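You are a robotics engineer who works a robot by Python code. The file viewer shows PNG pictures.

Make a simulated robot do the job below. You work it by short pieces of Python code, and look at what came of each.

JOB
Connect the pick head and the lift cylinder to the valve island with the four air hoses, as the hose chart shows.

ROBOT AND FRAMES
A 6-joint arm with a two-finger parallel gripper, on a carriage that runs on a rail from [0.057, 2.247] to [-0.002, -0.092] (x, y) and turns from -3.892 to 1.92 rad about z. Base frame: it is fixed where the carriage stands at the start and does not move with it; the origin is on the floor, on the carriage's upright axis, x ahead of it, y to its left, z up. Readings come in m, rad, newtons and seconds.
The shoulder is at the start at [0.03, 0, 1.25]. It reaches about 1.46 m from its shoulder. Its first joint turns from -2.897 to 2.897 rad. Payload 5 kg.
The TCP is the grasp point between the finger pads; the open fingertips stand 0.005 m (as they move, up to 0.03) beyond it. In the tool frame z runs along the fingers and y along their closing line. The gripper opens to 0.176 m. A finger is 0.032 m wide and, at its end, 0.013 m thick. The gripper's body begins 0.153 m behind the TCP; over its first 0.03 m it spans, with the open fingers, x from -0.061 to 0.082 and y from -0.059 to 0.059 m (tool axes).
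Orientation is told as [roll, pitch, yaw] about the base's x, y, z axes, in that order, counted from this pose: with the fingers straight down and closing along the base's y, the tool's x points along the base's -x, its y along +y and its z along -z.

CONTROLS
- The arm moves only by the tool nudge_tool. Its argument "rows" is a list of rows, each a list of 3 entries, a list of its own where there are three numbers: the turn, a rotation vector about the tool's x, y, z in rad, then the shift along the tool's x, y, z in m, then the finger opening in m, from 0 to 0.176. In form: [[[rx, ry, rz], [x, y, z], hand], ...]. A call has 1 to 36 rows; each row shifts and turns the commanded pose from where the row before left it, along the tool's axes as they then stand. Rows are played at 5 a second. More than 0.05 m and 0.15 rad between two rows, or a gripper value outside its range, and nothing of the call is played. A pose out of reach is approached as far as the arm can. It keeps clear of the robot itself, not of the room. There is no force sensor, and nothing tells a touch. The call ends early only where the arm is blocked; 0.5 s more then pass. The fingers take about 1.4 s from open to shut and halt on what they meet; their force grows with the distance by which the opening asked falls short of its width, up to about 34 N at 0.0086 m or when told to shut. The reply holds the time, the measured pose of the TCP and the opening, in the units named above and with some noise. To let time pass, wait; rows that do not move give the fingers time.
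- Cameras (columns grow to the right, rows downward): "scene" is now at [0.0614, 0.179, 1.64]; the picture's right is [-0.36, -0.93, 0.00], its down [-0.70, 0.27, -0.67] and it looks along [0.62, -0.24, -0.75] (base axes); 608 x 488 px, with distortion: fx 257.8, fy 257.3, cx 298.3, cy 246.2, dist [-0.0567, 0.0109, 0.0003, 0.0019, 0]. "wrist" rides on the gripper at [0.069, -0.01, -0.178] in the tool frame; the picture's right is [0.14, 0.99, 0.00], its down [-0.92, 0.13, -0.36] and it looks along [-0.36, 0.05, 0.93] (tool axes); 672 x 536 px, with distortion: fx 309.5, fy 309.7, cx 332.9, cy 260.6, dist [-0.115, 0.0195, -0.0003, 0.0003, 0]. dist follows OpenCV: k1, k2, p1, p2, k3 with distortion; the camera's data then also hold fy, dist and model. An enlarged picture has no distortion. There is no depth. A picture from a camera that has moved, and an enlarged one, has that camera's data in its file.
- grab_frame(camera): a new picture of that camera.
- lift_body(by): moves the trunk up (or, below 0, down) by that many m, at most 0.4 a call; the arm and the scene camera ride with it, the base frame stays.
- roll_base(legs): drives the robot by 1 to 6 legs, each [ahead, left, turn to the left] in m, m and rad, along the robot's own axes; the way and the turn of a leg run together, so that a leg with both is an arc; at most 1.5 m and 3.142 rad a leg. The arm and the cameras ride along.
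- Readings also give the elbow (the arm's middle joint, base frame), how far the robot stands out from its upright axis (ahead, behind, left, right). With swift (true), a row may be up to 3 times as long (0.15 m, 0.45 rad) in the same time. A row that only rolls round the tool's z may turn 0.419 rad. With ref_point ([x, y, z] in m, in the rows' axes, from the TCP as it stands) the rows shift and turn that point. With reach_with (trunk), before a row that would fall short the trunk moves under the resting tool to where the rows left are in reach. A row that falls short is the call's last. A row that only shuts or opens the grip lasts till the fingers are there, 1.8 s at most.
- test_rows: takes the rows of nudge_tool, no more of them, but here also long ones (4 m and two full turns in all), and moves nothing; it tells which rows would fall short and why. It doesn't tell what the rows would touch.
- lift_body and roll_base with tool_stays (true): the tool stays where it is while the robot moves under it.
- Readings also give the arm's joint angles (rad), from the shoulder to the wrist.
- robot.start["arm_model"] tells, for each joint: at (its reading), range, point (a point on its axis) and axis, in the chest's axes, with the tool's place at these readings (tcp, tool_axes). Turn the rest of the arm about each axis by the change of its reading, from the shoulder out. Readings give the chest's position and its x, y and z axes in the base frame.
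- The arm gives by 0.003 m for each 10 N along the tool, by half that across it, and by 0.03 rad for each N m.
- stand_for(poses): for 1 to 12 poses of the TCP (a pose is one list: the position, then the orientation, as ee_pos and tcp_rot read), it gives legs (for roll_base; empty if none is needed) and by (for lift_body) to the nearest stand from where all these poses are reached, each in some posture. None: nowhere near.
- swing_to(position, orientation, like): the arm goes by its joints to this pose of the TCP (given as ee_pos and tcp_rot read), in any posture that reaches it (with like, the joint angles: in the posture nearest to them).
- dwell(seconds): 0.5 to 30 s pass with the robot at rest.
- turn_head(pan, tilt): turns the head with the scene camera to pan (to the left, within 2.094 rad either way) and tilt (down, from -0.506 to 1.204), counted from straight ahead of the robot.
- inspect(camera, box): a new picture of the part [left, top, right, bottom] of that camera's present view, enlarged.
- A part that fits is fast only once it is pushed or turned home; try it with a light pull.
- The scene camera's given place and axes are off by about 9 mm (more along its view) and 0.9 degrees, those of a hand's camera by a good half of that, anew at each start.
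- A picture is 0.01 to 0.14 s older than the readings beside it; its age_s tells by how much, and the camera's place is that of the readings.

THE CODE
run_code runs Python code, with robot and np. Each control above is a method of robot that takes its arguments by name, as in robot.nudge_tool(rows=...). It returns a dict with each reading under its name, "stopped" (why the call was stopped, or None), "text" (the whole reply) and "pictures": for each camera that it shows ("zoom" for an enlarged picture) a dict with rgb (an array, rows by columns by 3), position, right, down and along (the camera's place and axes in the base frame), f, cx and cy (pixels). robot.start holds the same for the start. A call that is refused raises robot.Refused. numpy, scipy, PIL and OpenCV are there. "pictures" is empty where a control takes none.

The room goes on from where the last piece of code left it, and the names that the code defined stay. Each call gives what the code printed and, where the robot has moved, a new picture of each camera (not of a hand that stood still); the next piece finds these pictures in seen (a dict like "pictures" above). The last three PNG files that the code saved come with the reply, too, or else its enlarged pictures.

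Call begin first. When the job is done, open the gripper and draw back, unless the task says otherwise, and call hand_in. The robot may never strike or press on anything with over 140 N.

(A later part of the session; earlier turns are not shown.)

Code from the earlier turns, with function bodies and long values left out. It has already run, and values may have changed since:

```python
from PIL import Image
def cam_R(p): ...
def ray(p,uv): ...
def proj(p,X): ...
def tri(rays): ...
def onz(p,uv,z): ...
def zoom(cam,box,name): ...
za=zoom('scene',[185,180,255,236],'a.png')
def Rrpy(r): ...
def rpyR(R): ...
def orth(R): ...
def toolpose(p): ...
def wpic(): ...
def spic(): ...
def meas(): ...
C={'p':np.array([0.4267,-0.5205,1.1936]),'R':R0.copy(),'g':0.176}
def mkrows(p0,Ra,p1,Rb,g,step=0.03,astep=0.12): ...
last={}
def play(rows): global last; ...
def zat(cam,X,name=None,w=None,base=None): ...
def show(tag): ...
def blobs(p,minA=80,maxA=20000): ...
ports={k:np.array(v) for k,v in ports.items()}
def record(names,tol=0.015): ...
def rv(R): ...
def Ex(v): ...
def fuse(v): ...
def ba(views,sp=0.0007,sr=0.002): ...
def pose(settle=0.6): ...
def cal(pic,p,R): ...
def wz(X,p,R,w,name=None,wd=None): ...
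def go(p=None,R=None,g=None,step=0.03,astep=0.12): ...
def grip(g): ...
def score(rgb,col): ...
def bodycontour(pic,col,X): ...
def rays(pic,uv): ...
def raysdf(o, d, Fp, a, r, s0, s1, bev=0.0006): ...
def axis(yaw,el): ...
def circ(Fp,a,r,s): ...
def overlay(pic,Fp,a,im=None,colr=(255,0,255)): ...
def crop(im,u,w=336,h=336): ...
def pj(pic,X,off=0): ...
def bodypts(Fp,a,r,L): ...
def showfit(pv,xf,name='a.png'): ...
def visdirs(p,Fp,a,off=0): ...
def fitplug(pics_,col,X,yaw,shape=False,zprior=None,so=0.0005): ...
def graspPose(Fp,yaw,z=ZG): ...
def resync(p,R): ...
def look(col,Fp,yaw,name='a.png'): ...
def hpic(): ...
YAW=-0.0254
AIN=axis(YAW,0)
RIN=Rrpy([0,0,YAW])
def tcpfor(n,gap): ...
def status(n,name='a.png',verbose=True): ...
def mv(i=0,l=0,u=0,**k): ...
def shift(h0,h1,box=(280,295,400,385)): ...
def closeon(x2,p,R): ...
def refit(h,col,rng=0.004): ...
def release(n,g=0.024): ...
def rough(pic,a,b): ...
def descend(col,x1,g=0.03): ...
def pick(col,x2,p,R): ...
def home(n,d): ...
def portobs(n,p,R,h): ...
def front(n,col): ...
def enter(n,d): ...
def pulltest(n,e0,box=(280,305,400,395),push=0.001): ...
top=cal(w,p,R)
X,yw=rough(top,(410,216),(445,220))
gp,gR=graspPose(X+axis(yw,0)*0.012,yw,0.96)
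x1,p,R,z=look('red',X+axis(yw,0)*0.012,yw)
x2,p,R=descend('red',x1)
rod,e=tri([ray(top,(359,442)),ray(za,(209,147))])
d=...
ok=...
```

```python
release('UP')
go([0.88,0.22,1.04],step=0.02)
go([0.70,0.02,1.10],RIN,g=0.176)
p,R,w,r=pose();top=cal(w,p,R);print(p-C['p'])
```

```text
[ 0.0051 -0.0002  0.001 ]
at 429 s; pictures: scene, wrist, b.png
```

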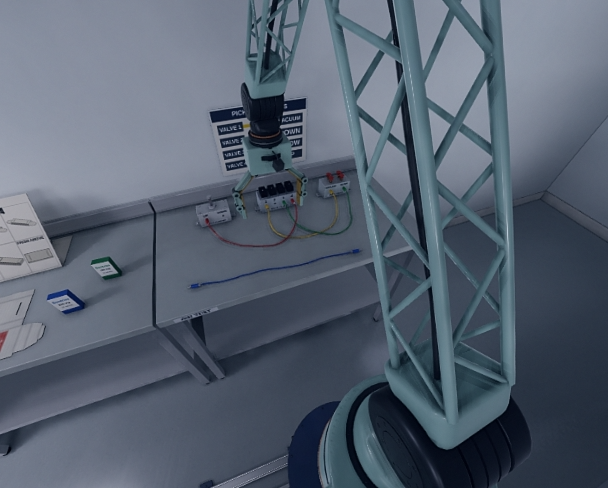

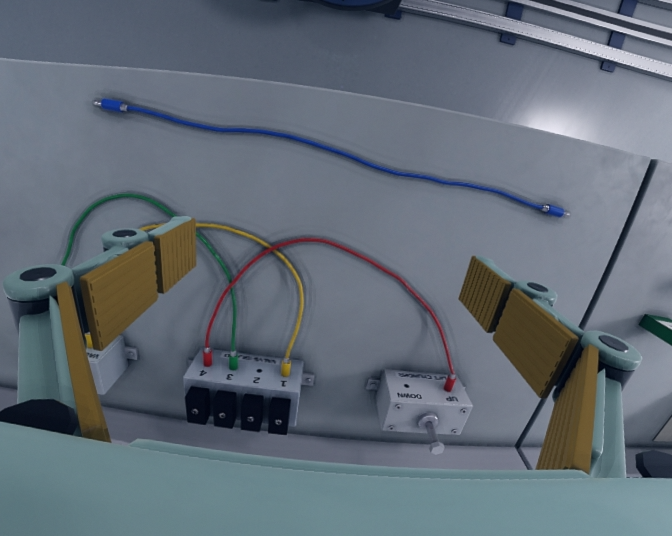

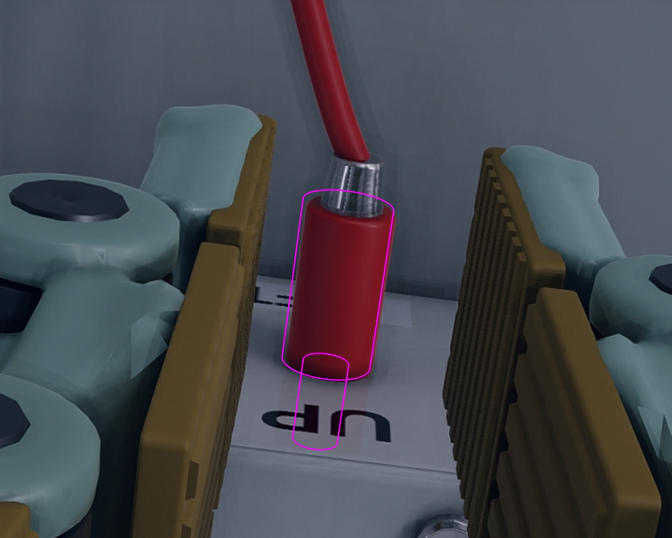

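```python
X,yw=rough(top,(127,107),(93,103));print(X,yw)
gp,gR=graspPose(X+axis(yw,0)*0.012,yw,0.96)
go(gp+[0,0,0.03],gR,g=0.06);go(gp)
x1,p,R,z=look('blue',X+axis(yw,0)*0.012,yw,'c.png')
x2,p,R=descend('blue',x1)
pick('blue',x2,p,R)
```

```text
[ 0.6105 -0.2864  0.8576] -1.6289670275198644
front [ 0.6094 -0.296   0.8578] yaw -1.679 el -0.007 r,L [0.007  0.0261] rms px 0.46833881935152777
tool [ 0.6128 -0.277   0.9636] cmd diff [ 1.7 -0.6  3.6] plug in tool [-19.4  -2.5 105.7] [-0.9989 -0.0478  0.0042]
front [ 0.6099 -0.2955  0.8582] yaw -1.679 el -0.003 r,L [0.007  0.0261] rms px 0.5551865936533769
tool [ 0.6136 -0.2752  0.9084] cmd diff [ 1.8 -1.1  3.4] plug in tool [-20.7  -1.6  50.2] [-1.      0.0023  0.0007]
front [ 0.6094 -0.2962  0.8578] yaw -1.676 el -0.005 r,L [0.007  0.0261] rms px 0.5722691904268634
tool [ 0.6114 -0.2739  0.8865] cmd diff [ 0.9 -1.3  4.8] plug in tool [-22.5   0.4  28.7] [-1.      0.0055  0.0034]
front [ 0.6087 -0.2958  0.8581] yaw -1.676 el -0.012 r,L [0.007  0.0261] rms px 1.7277210796166695
tool [ 0.6119 -0.2728  0.8793] cmd diff [1.  0.2 4. ] plug in tool [-23.2  -0.7  21.1] [-0.9999  0.005   0.0115]
closed [ 0.6118 -0.2728  0.8793] 0.0134
hand [-0.0235  0.0004  0.0217]
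refit dx mm 0.60 (0.27)
refit dx mm -0.00 (0.30)
at 443 s; pictures: scene, wrist, c.png, b.png, a.png
```

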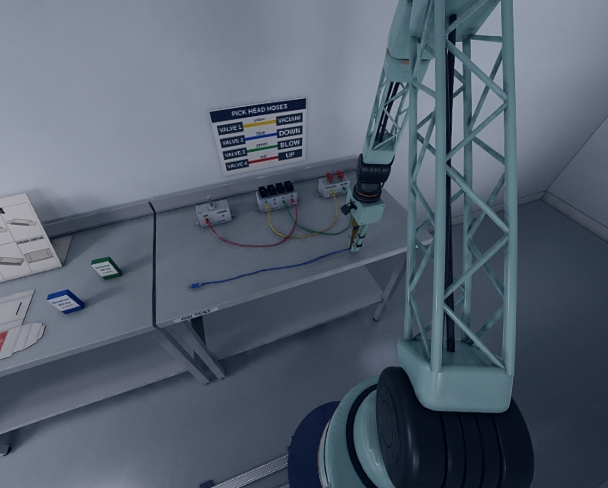

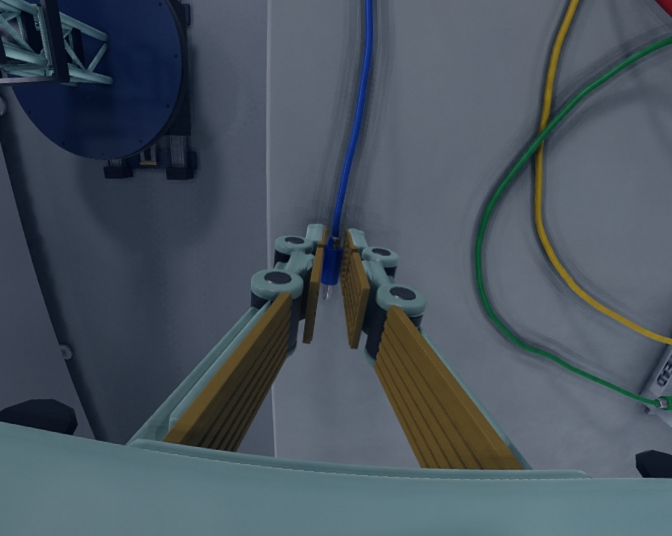

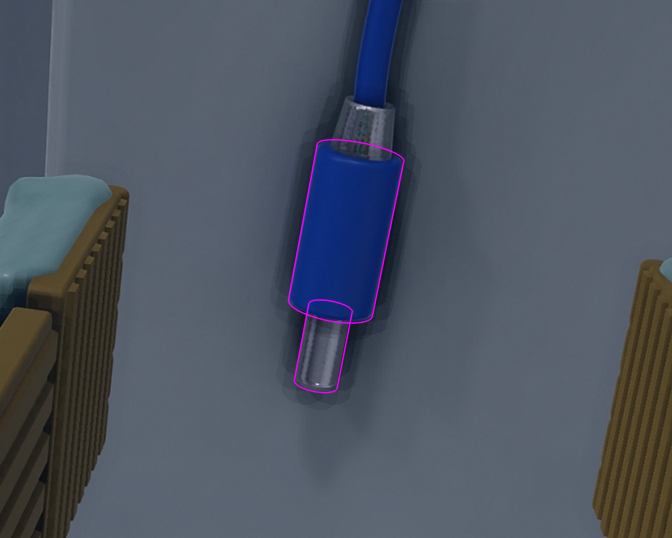

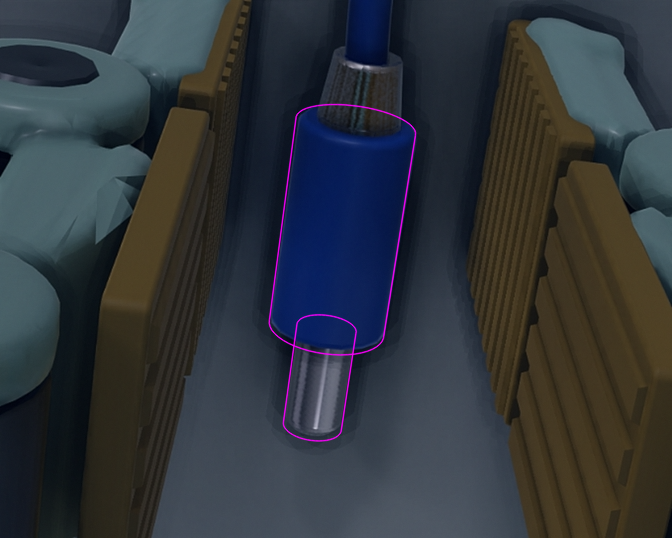

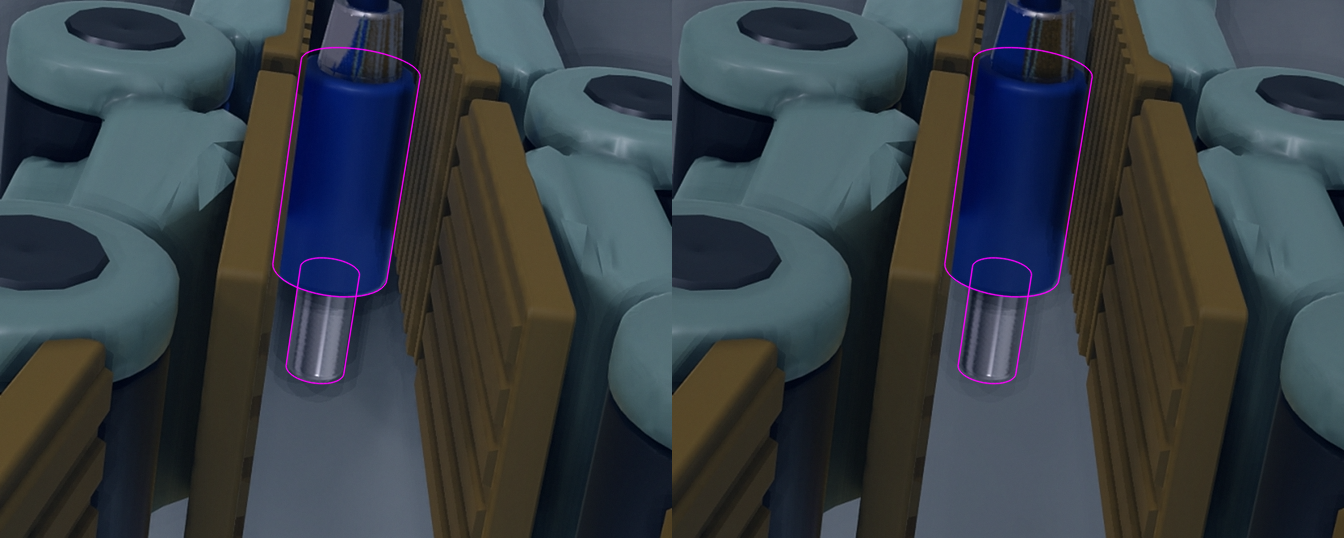

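```python
go([0.64,-0.26,0.97],step=0.015)
go([0.76,-0.18,1.0],Rrpy([0,0,-0.85]),step=0.015,astep=0.08)
go([0.885,-0.08,0.98],Rrpy([0,0,-0.15]),step=0.015,astep=0.08)
go(tcpfor('2',0.036)+[0,0.001,0.03],RIN,step=0.012,astep=0.08)
go(tcpfor('2',0.033)+[0,0.001,-0.002],RIN,step=0.01,astep=0.08)
p,R,w,r=pose();print(p-C['p'])
```

```text
[ 0.0035 -0.0005  0.0036]
at 453 s; pictures: scene, wrist
```

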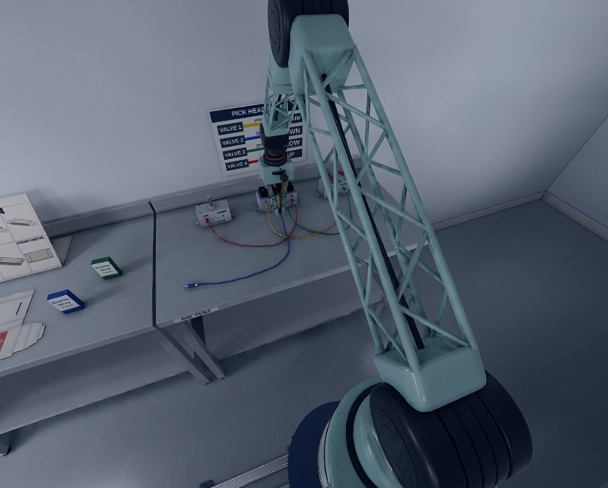

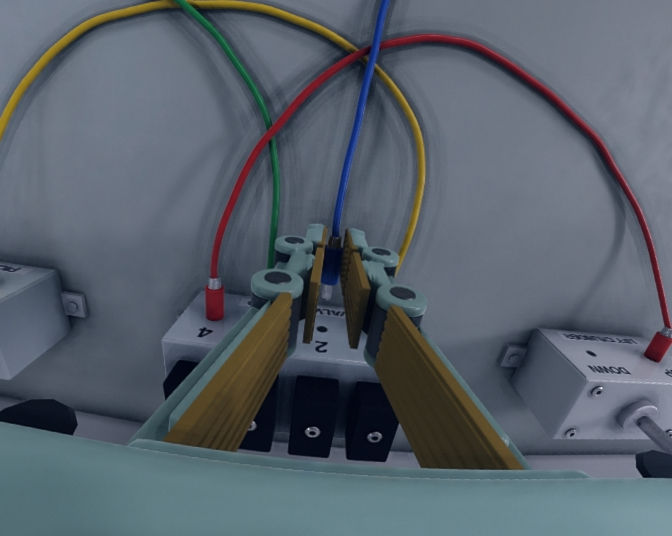

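```python
d,ok=front('2','blue')
if ok: d=enter('2',d)
```

```text
gap 0.0134 tip-port mm (in,lat,up) by readings [-12.9  -2.   -0.7] with picture [-12.6  -1.6  -0.5] rot [-2. -5. -6.] cmd diff [ 2.5 -2.2  3.4]
refit dx mm 0.05 (0.30)
gap 0.0134 tip-port mm (in,lat,up) by readings [-5.8  0.4 -1.1] with picture [-6.3 -0.5 -1.4] rot [-2. -6. -5.] cmd diff [ 3.  -1.6  3. ]
gap 0.0134 tip-port mm (in,lat,up) by readings [-1.8  0.   0.4] with picture [-2.6  0.3 -0. ] rot [-2. -6. -6.] cmd diff [ 2.7 -2.5  4.1]
gap 0.0134 tip-port mm (in,lat,up) by readings [3.9 0.2 0.5] with picture None rot [-4. -0. -5.] cmd diff [ 2.9 -2.2  4.7]
at 460 s; pictures: scene, wrist, a.png, b.png
```

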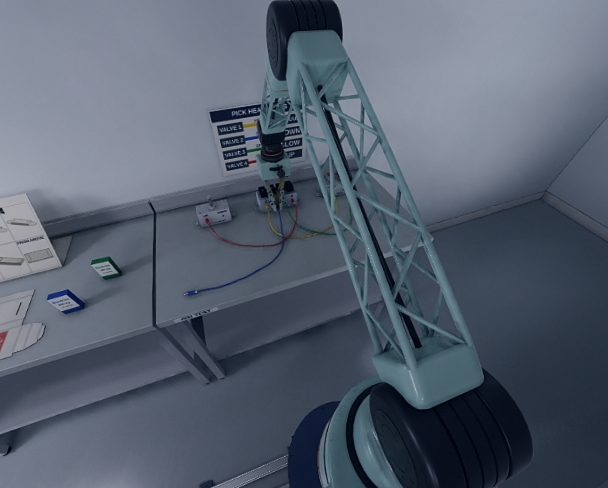

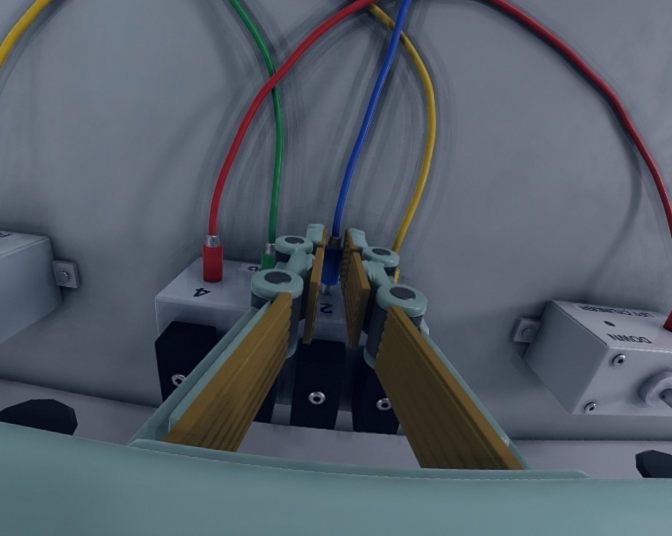

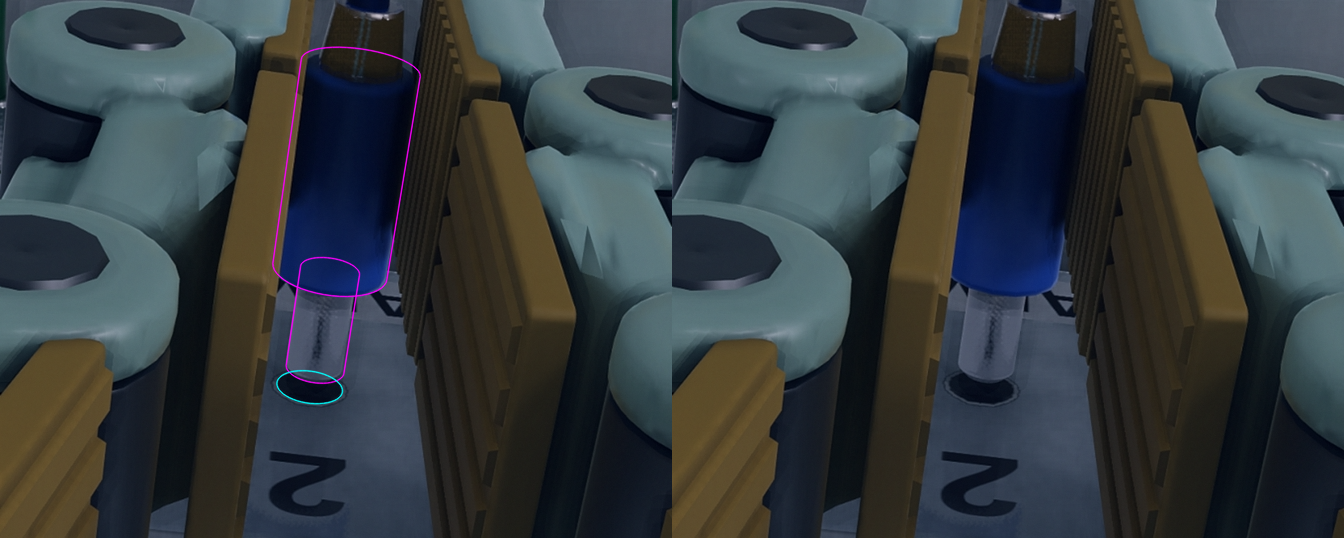

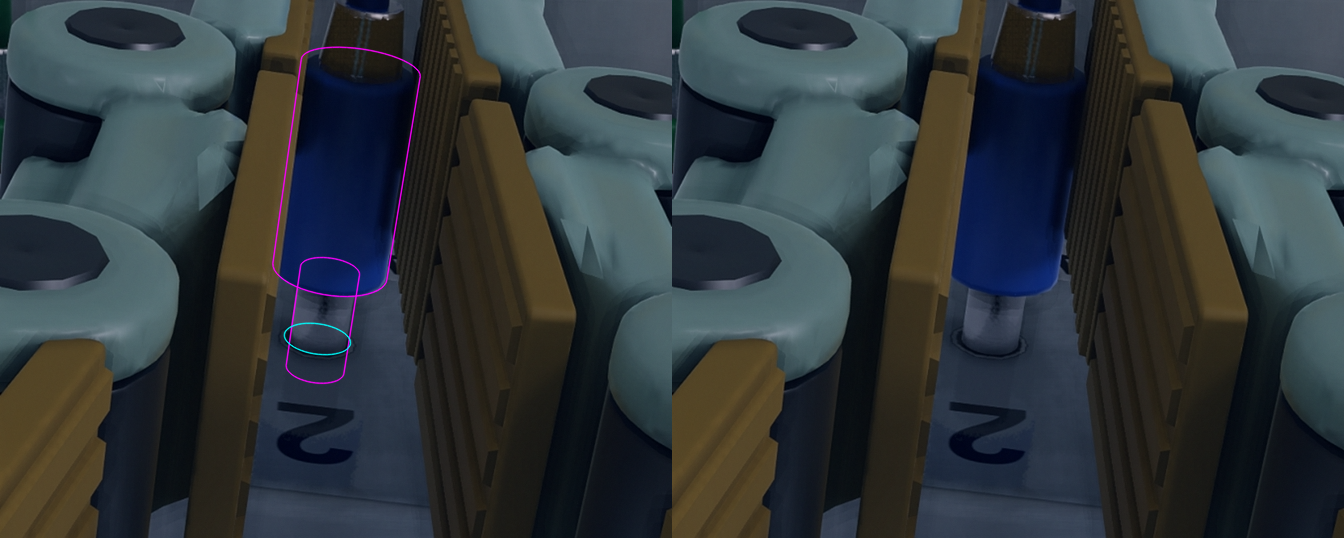

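```python
ok=home('2',d);print(ok)
if ok: ok=pulltest('2',0.0028,box=(280,312,400,402));print(ok)
```

```text
gap 0.0134 tip-port mm (in,lat,up) by readings [6.2 0.7 0.8] with picture None rot [-4.  1. -6.] cmd diff [ 2.2 -1.7  5. ]
gap 0.0134 tip-port mm (in,lat,up) by readings [9.  1.3 0.8] with picture None rot [-3.  8. -3.] cmd diff [ 0.2 -1.2  5.3]
gap 0.0134 tip-port mm (in,lat,up) by readings [13.6  0.5  0.1] with picture None rot [-3.  7. -5.] cmd diff [ 0.7 -1.9  4.6]
gap 0.0134 tip-port mm (in,lat,up) by readings [13.8  0.5  0.1] with picture None rot [-3.  8. -3.] cmd diff [-1.  -1.9  4.6]
(1, -2, 0.99)
True
gap 0.0134 tip-port mm (in,lat,up) by readings [13.7  0.2  0.4] with picture None rot [-3. 10. -2.] cmd diff [-2.1 -2.2  5. ]
push (0, 0, 0.99)
gap 0.0134 tip-port mm (in,lat,up) by readings [13.8  0.1  0.1] with picture None rot [-3. -8. -5.] cmd diff [ 5.4 -2.4  4. ]
pull (0, 4, 0.97)
gap 0.0134 tip-port mm (in,lat,up) by readings [13.4  0.7  0.5] with picture None rot [-1.  0. -3.] cmd diff [ 1.7 -1.9  4.7]
back (0, 3, 0.99)
True
at 470 s; pictures: scene, wrist, b.png, c.png, a.png
```

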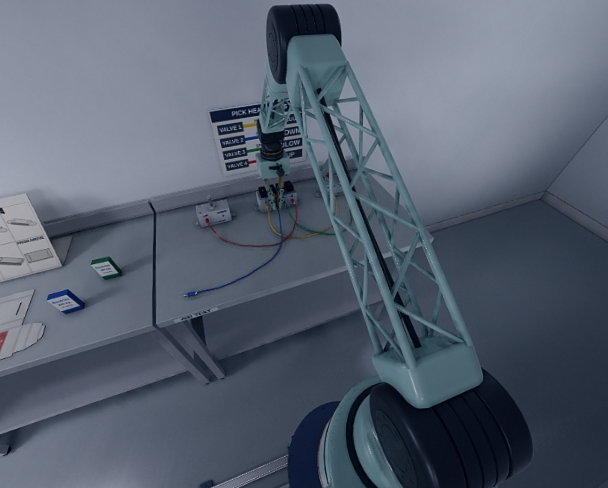

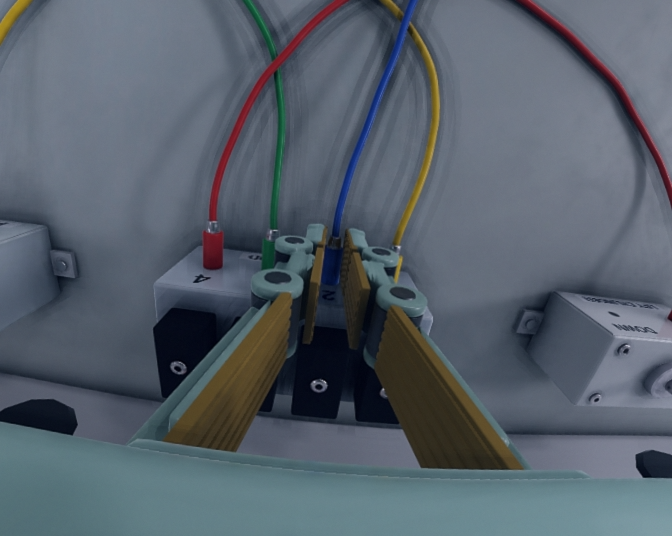

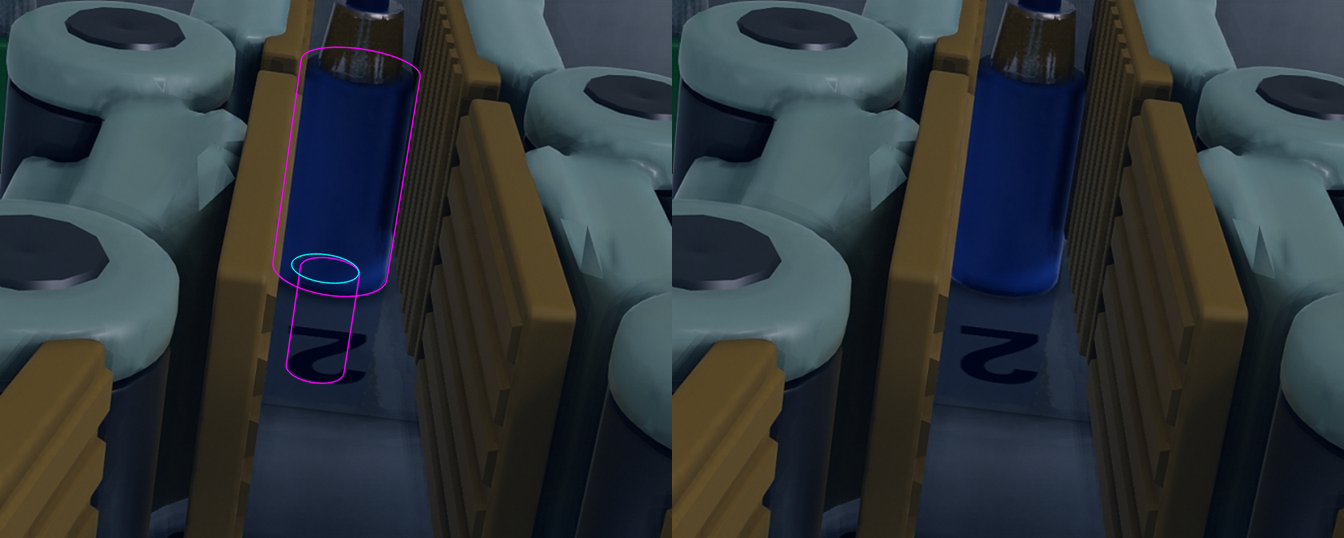

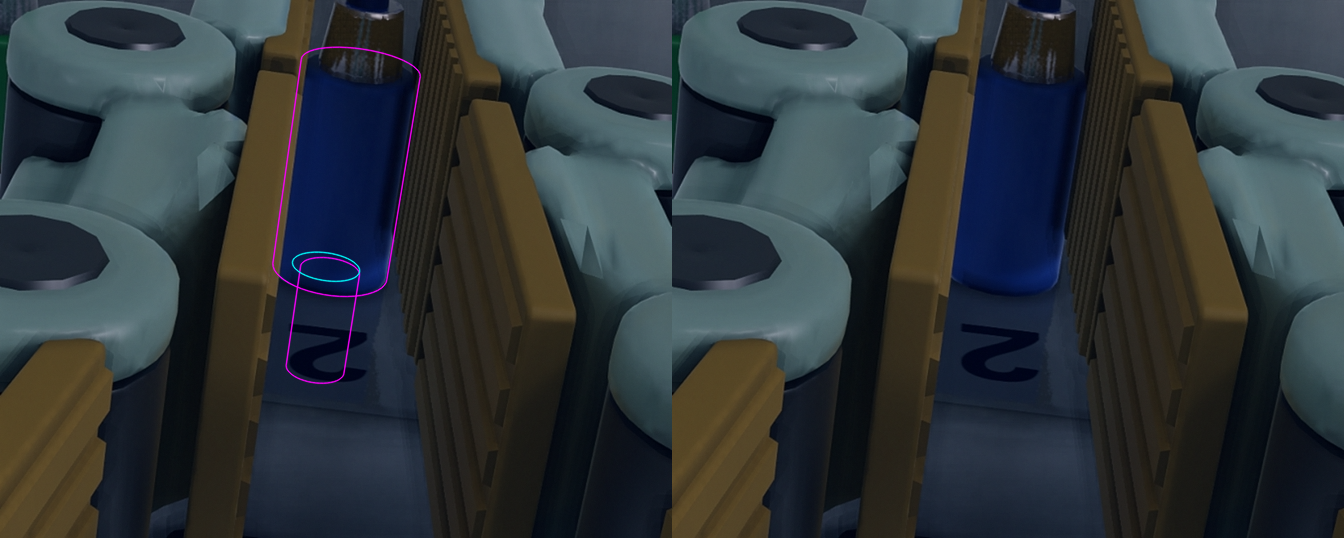

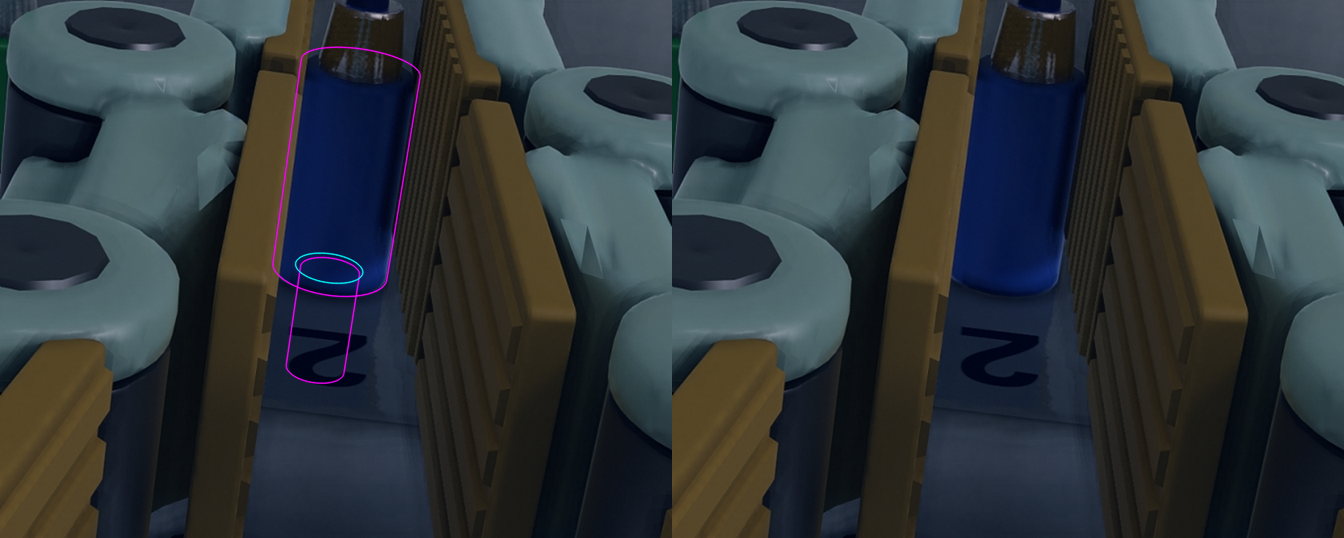

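```python
release('2',0.022)
go([0.88,-0.03,1.04],step=0.02)
go([0.66,0.32,1.02],Rrpy([0,0,1.0]),g=0.12)
p,R,w,r=pose();top=cal(w,p,R);print(p-C['p'])
```

```text
[0.0043 0.0017 0.0023]
at 480 s; pictures: scene, wrist, b.png
```

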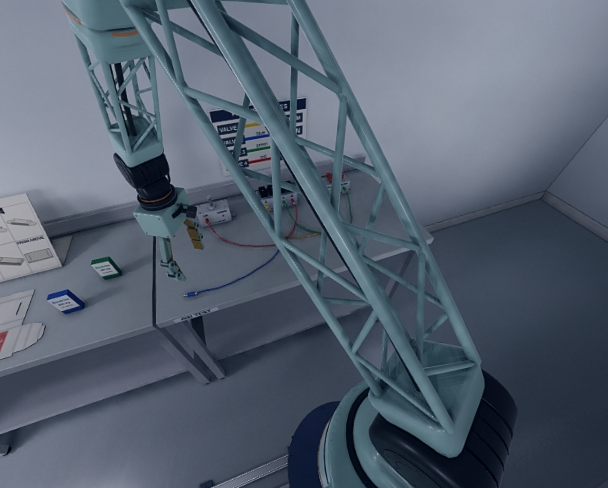

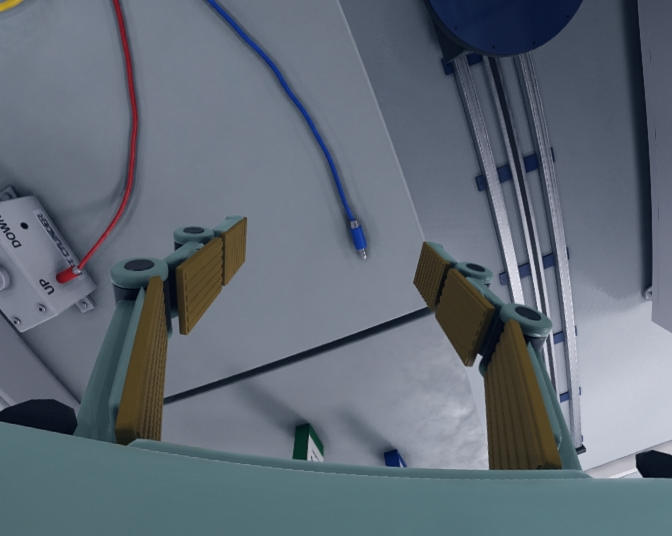

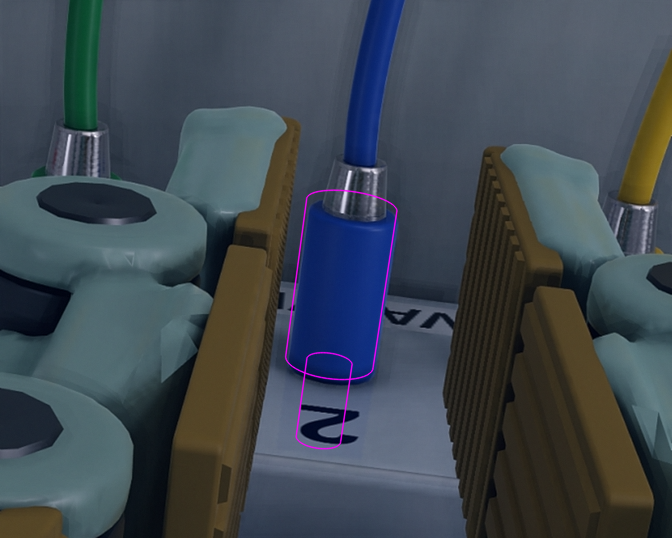

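```python
_score=score
def score(rgb,col):
    s,t=_score(rgb,col);return s,(0.235 if col=='blue' else t)
X,yw=rough(top,(353,220),(365,259));print(X,yw)
gp,gR=graspPose(X+axis(yw,0)*0.012,yw,0.96)
go(gp+[0,0,0.03],gR,g=0.06);go(gp)
x1,p,R,z=look('blue',X+axis(yw,0)*0.012,yw,'c.png')
x2,p,R=descend('blue',x1)
pick('blue',x2,p,R)
```

```text
[0.6514 0.3683 0.8576] 1.4540885785578375
front [0.6532 0.3757 0.8575] yaw 1.449 el -0.010 r,L [0.007  0.0261] rms px 0.5879674304830899
tool [0.6551 0.3568 0.9635] cmd diff [ 4.9 -1.5  3.5] plug in tool [-18.3   4.3 106.1] [-0.9999 -0.0052  0.0125]
front [0.6526 0.3764 0.8574] yaw 1.450 el -0.011 r,L [0.007  0.0261] rms px 0.5540731170177977
tool [0.656  0.3522 0.9092] cmd diff [ 5.4 -1.7  4.2] plug in tool [-23.5   6.4  51.8] [-0.9999  0.0037  0.013 ]
front [0.653  0.3764 0.857 ] yaw 1.445 el -0.016 r,L [0.007  0.0261] rms px 0.6586720909180175
tool [0.649  0.3557 0.8844] cmd diff [ 4.5 -0.6  3.5] plug in tool [-20.9  -1.4  27.4] [-0.9998 -0.0005  0.0177]
front [0.6523 0.3775 0.8571] yaw 1.448 el -0.016 r,L [0.007  0.0261] rms px 0.6800957761197698
tool [0.6497 0.3554 0.8801] cmd diff [3.9 0.3 3.5] plug in tool [-22.1   0.2  23.1] [-0.9998  0.0023  0.0181]
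closed [0.6497 0.3554 0.8801] 0.0135
hand [-0.0219  0.0004  0.0225]
refit dx mm 0.15 (0.26)
refit dx mm 0.05 (0.27)
at 491 s; pictures: scene, wrist, c.png, b.png, a.png
```

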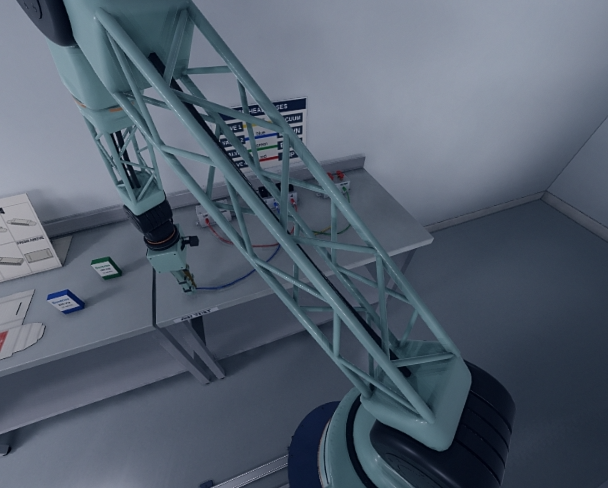

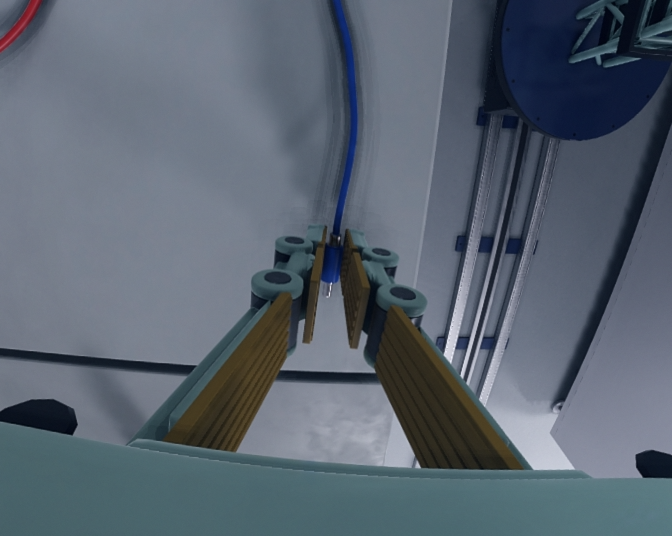

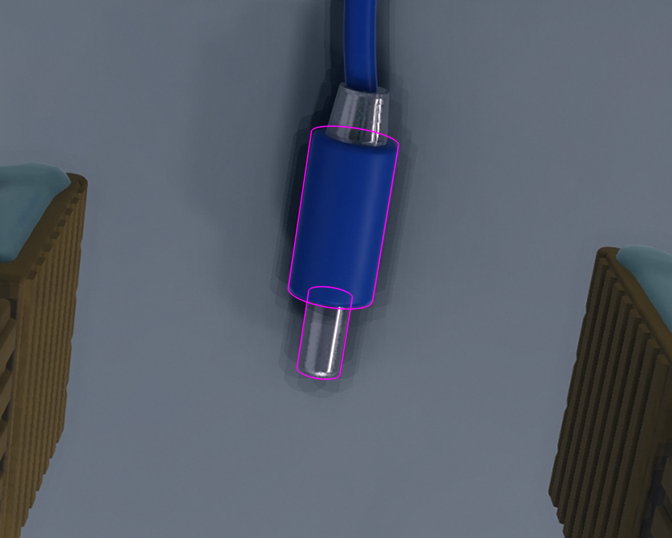

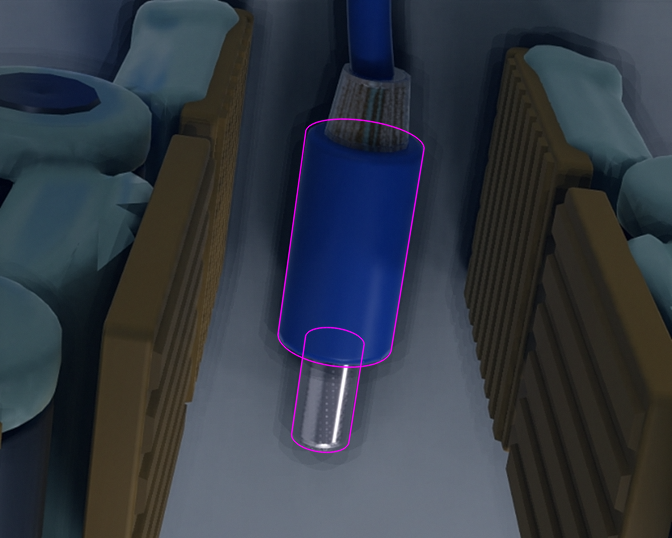

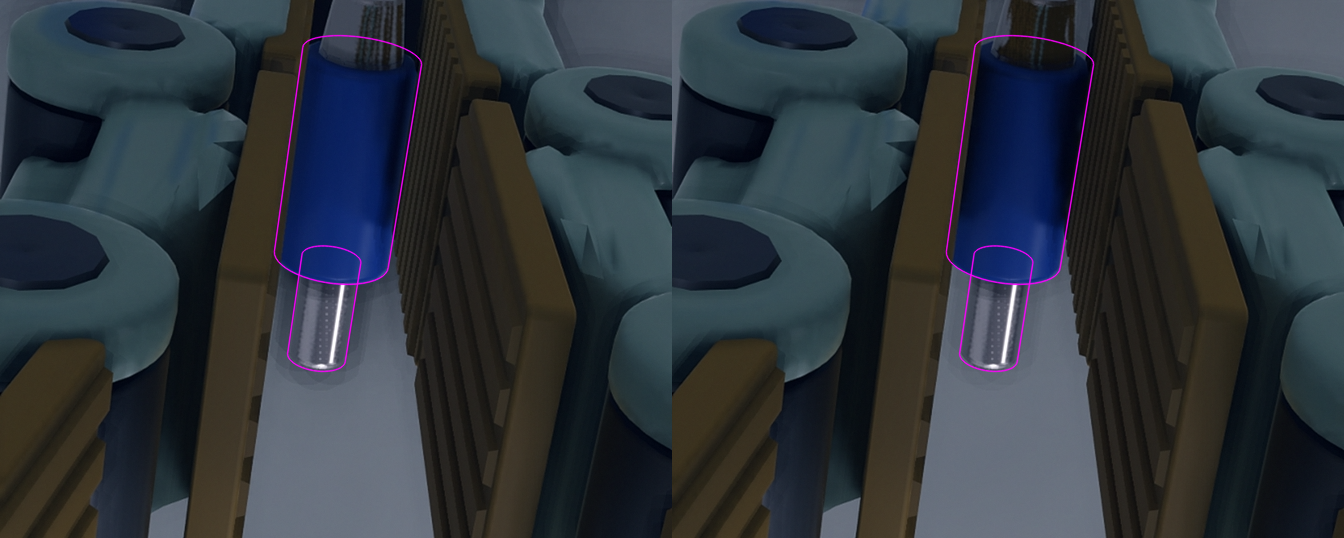

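```python
go([0.75,0.32,0.95],Rrpy([0,0,0.85]),step=0.012,astep=0.08)
go([0.87,0.22,0.96],Rrpy([0,0,0.25]),step=0.012,astep=0.08)
go(tcpfor('DOWN',0.038)+[0,0.001,0.02],RIN,step=0.012,astep=0.08)
go(tcpfor('DOWN',0.034)+[0,0.001,-0.003],RIN,step=0.01)
TG=np.array([0,0.0002,-0.0004])
d,ok=front('DOWN','blue')
if ok: d=enter('DOWN',d)
```

```text
gap 0.0138 tip-port mm (in,lat,up) by readings [-12.8  -0.4  -0.7] with picture [-13.   -0.8  -0.9] rot [ 2. -4.  1.] cmd diff [ 4.  -1.6  3.7]
refit dx mm 0.05 (0.30)
gap 0.0138 tip-port mm (in,lat,up) by readings [-6.1  0.3  0.4] with picture [-6.5  0.5  0.2] rot [ 2. -4.  0.] cmd diff [ 3.7 -1.9  4.4]
gap 0.0138 tip-port mm (in,lat,up) by readings [-0.6  0.4 -0.2] with picture [-1.3 -0.2 -0.6] rot [ 2. -4.  1.] cmd diff [ 4.8 -1.6  4.1]
gap 0.0138 tip-port mm (in,lat,up) by readings [ 1.7  0.5 -0.3] with picture None rot [ 2. -5.  2.] cmd diff [ 2.7 -1.7  3.9]
at 506 s; pictures: scene, wrist, a.png, b.png
```

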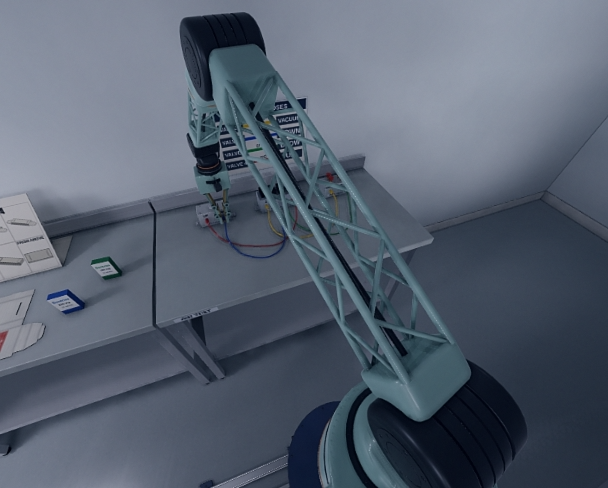

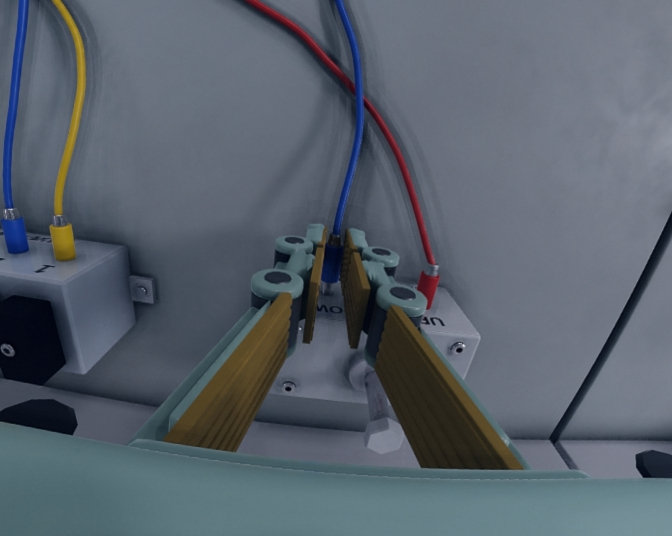

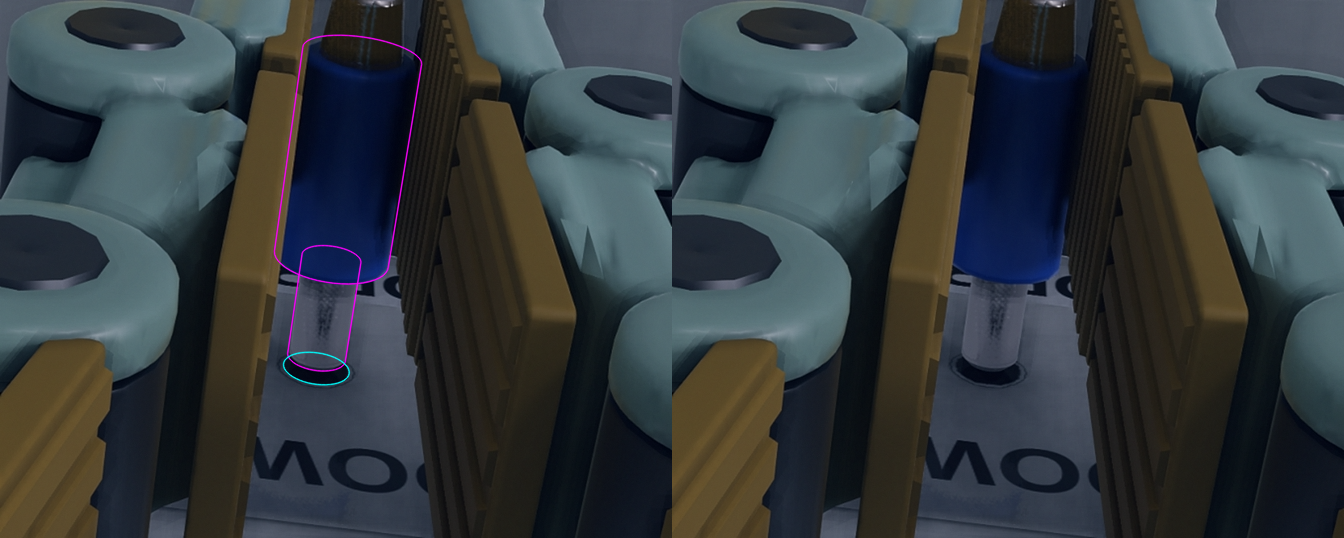

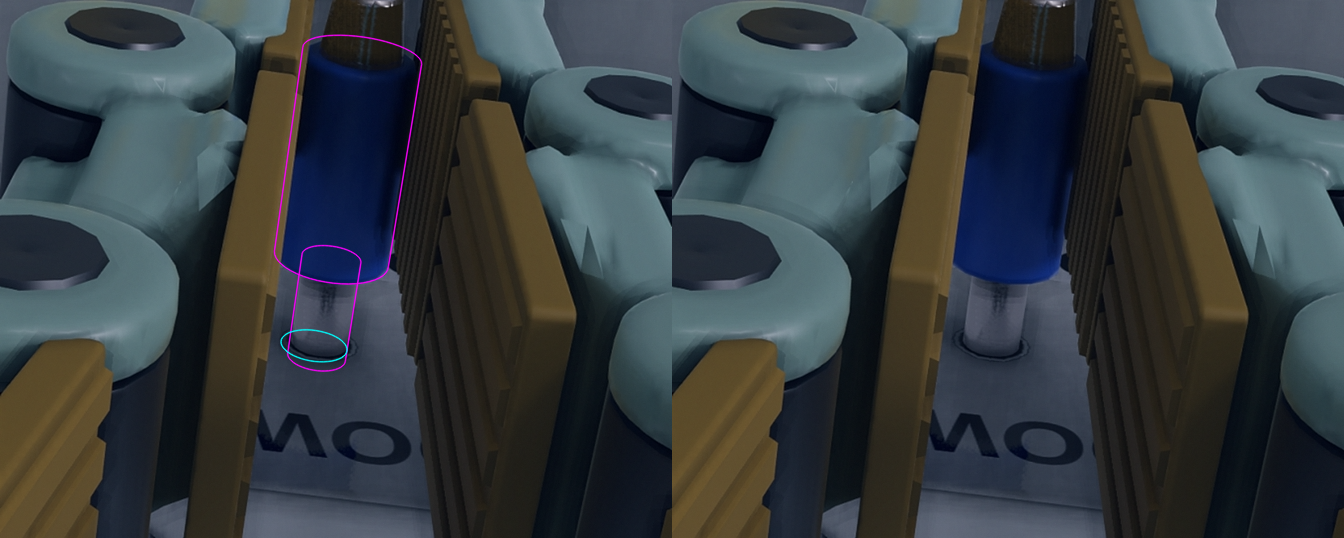

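```python
ok=home('DOWN',d);print(ok)
if ok: ok=pulltest('DOWN',0.0037,box=(280,300,400,390));print(ok)
```

```text
gap 0.0138 tip-port mm (in,lat,up) by readings [6.9 0.7 0.4] with picture None rot [ 1. -0.  4.] cmd diff [ 2.7 -1.6  4.7]
gap 0.0138 tip-port mm (in,lat,up) by readings [9.7 0.7 0.3] with picture None rot [0. 6. 1.] cmd diff [ 0.7 -1.4  4.9]
gap 0.0138 tip-port mm (in,lat,up) by readings [14.4  0.1  0.1] with picture None rot [-0.  9. -2.] cmd diff [ 1.5 -1.9  4.8]
gap 0.0138 tip-port mm (in,lat,up) by readings [14.3 -0.2 -0.3] with picture None rot [-1. 12. -5.] cmd diff [-0.7 -2.1  4.5]
(-1, -1, 0.99)
True
gap 0.0138 tip-port mm (in,lat,up) by readings [14.3 -0.2 -0.3] with picture None rot [-1. 14. -5.] cmd diff [-1.6 -2.   4.5]
push (0, 0, 0.99)
gap 0.0138 tip-port mm (in,lat,up) by readings [13.9  0.1 -0.2] with picture None rot [-0. -4. -6.] cmd diff [ 5.9 -1.9  4. ]
pull (-1, 4, 0.97)
gap 0.0138 tip-port mm (in,lat,up) by readings [13.7  0.1 -0.2] with picture None rot [ 3.  3. -3.] cmd diff [ 2.4 -2.   4.2]
back (0, 3, 0.98)
True
at 516 s; pictures: scene, wrist, b.png, c.png, a.png
```

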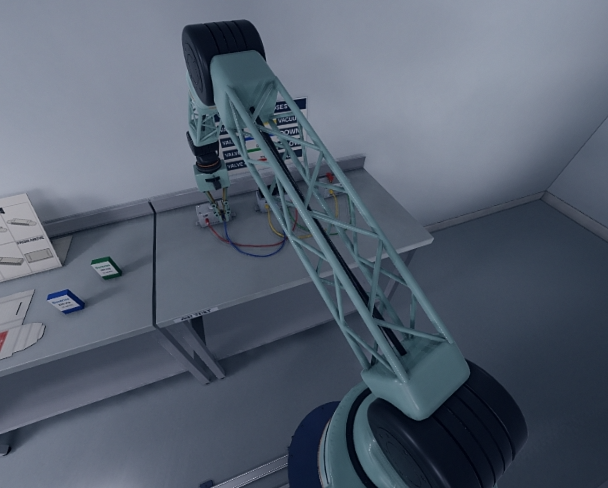

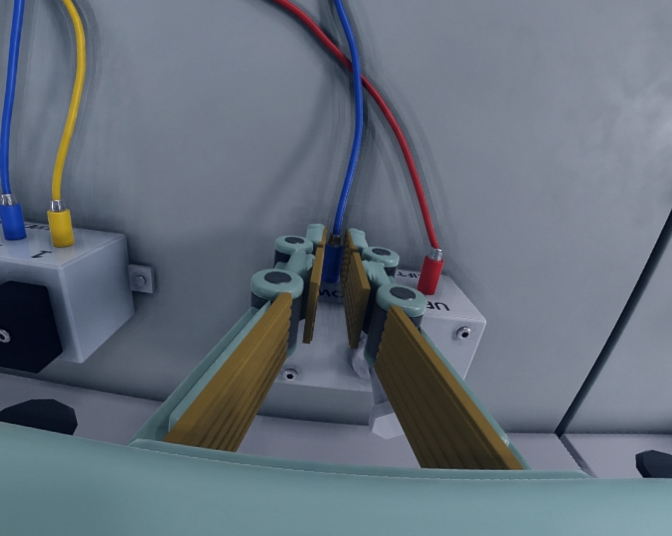

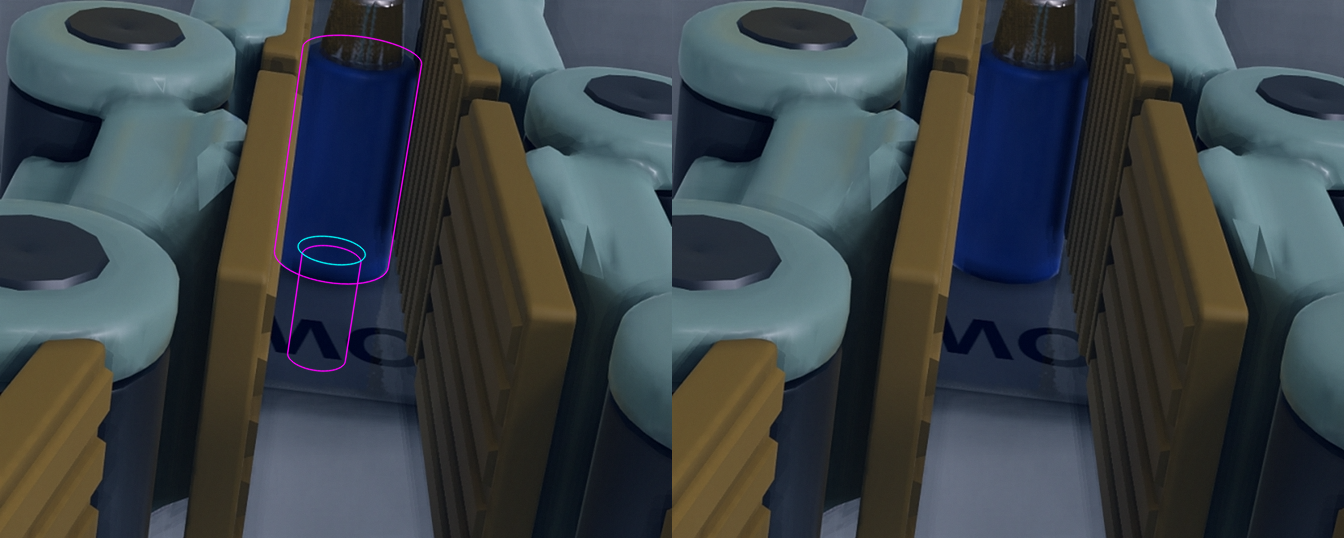

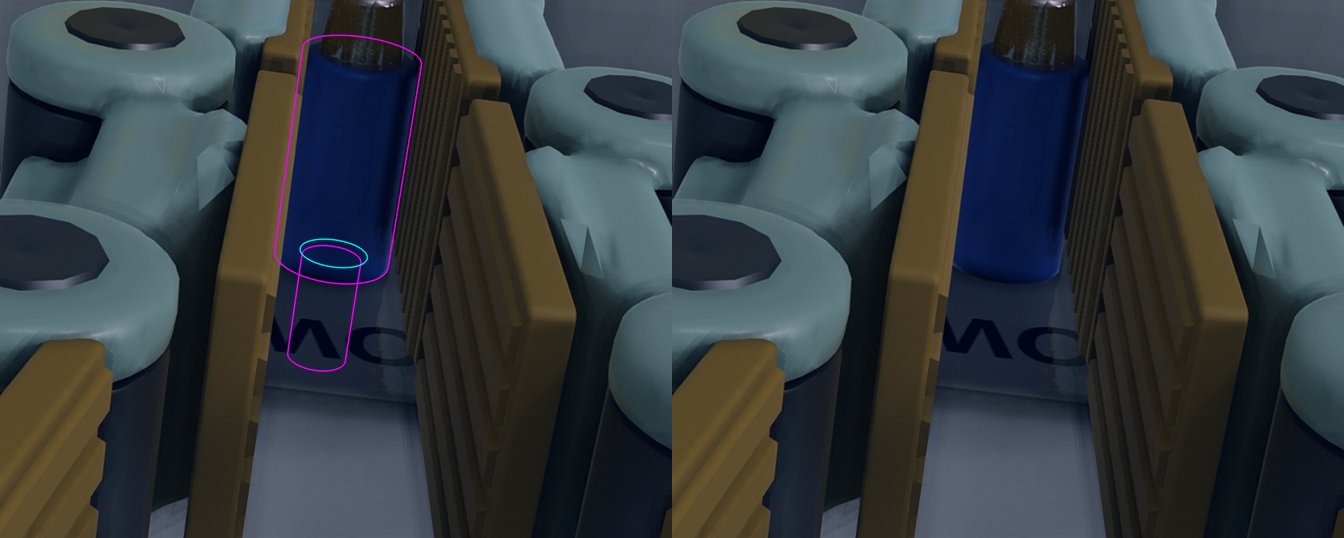

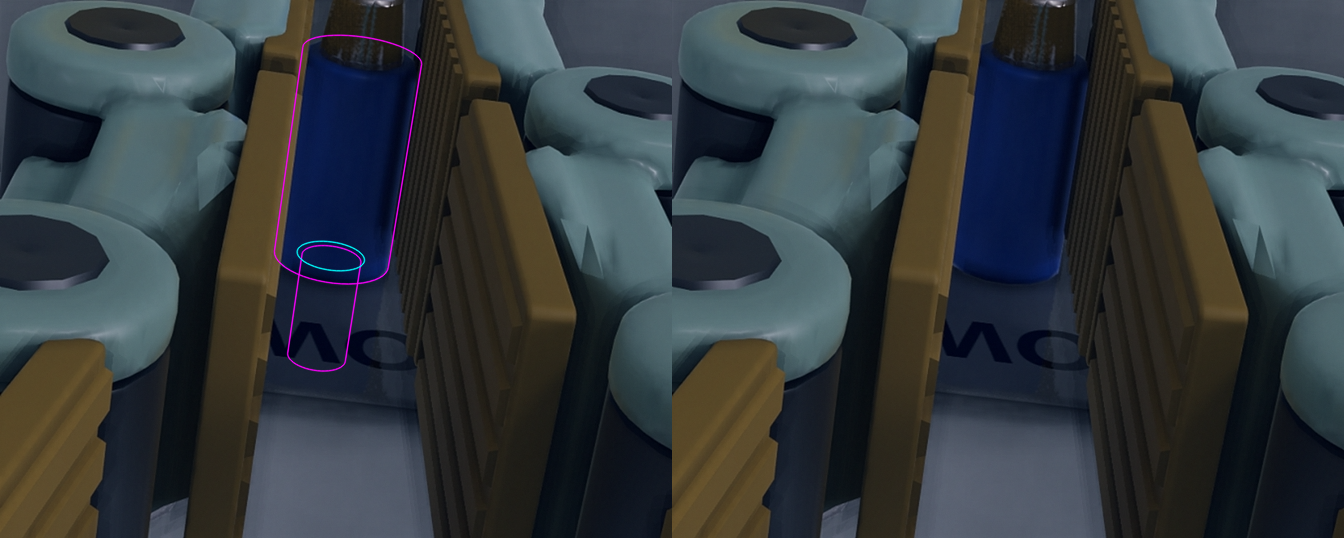

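```python
release('DOWN')
go([0.92,0.2,1.06],step=0.02)
ims=[]
for names in (['UP','DOWN'],['1','2','3','4'],['VAC','BLOW']):
    c=np.mean([ports[n] for n in names],0)
    go([c[0]-0.028,c[1]+0.10,1.06],Rrpy([0,0,np.pi/2+YAW]),g=0.03)
    p,R,w,r=pose()
    for n in names:
        z=wz(ports[n]-AIN*0.012,p,R,w)
        ims.append(crop(z['rgb'],pj(z,(ports[n]-AIN*0.012)[None])[0],320,260))
Image.fromarray(np.vstack([np.hstack(ims[:4]),np.hstack(ims[4:])])).save('a.png')
```

```text
at 532 s; pictures: scene, wrist, b.png, a.png
```

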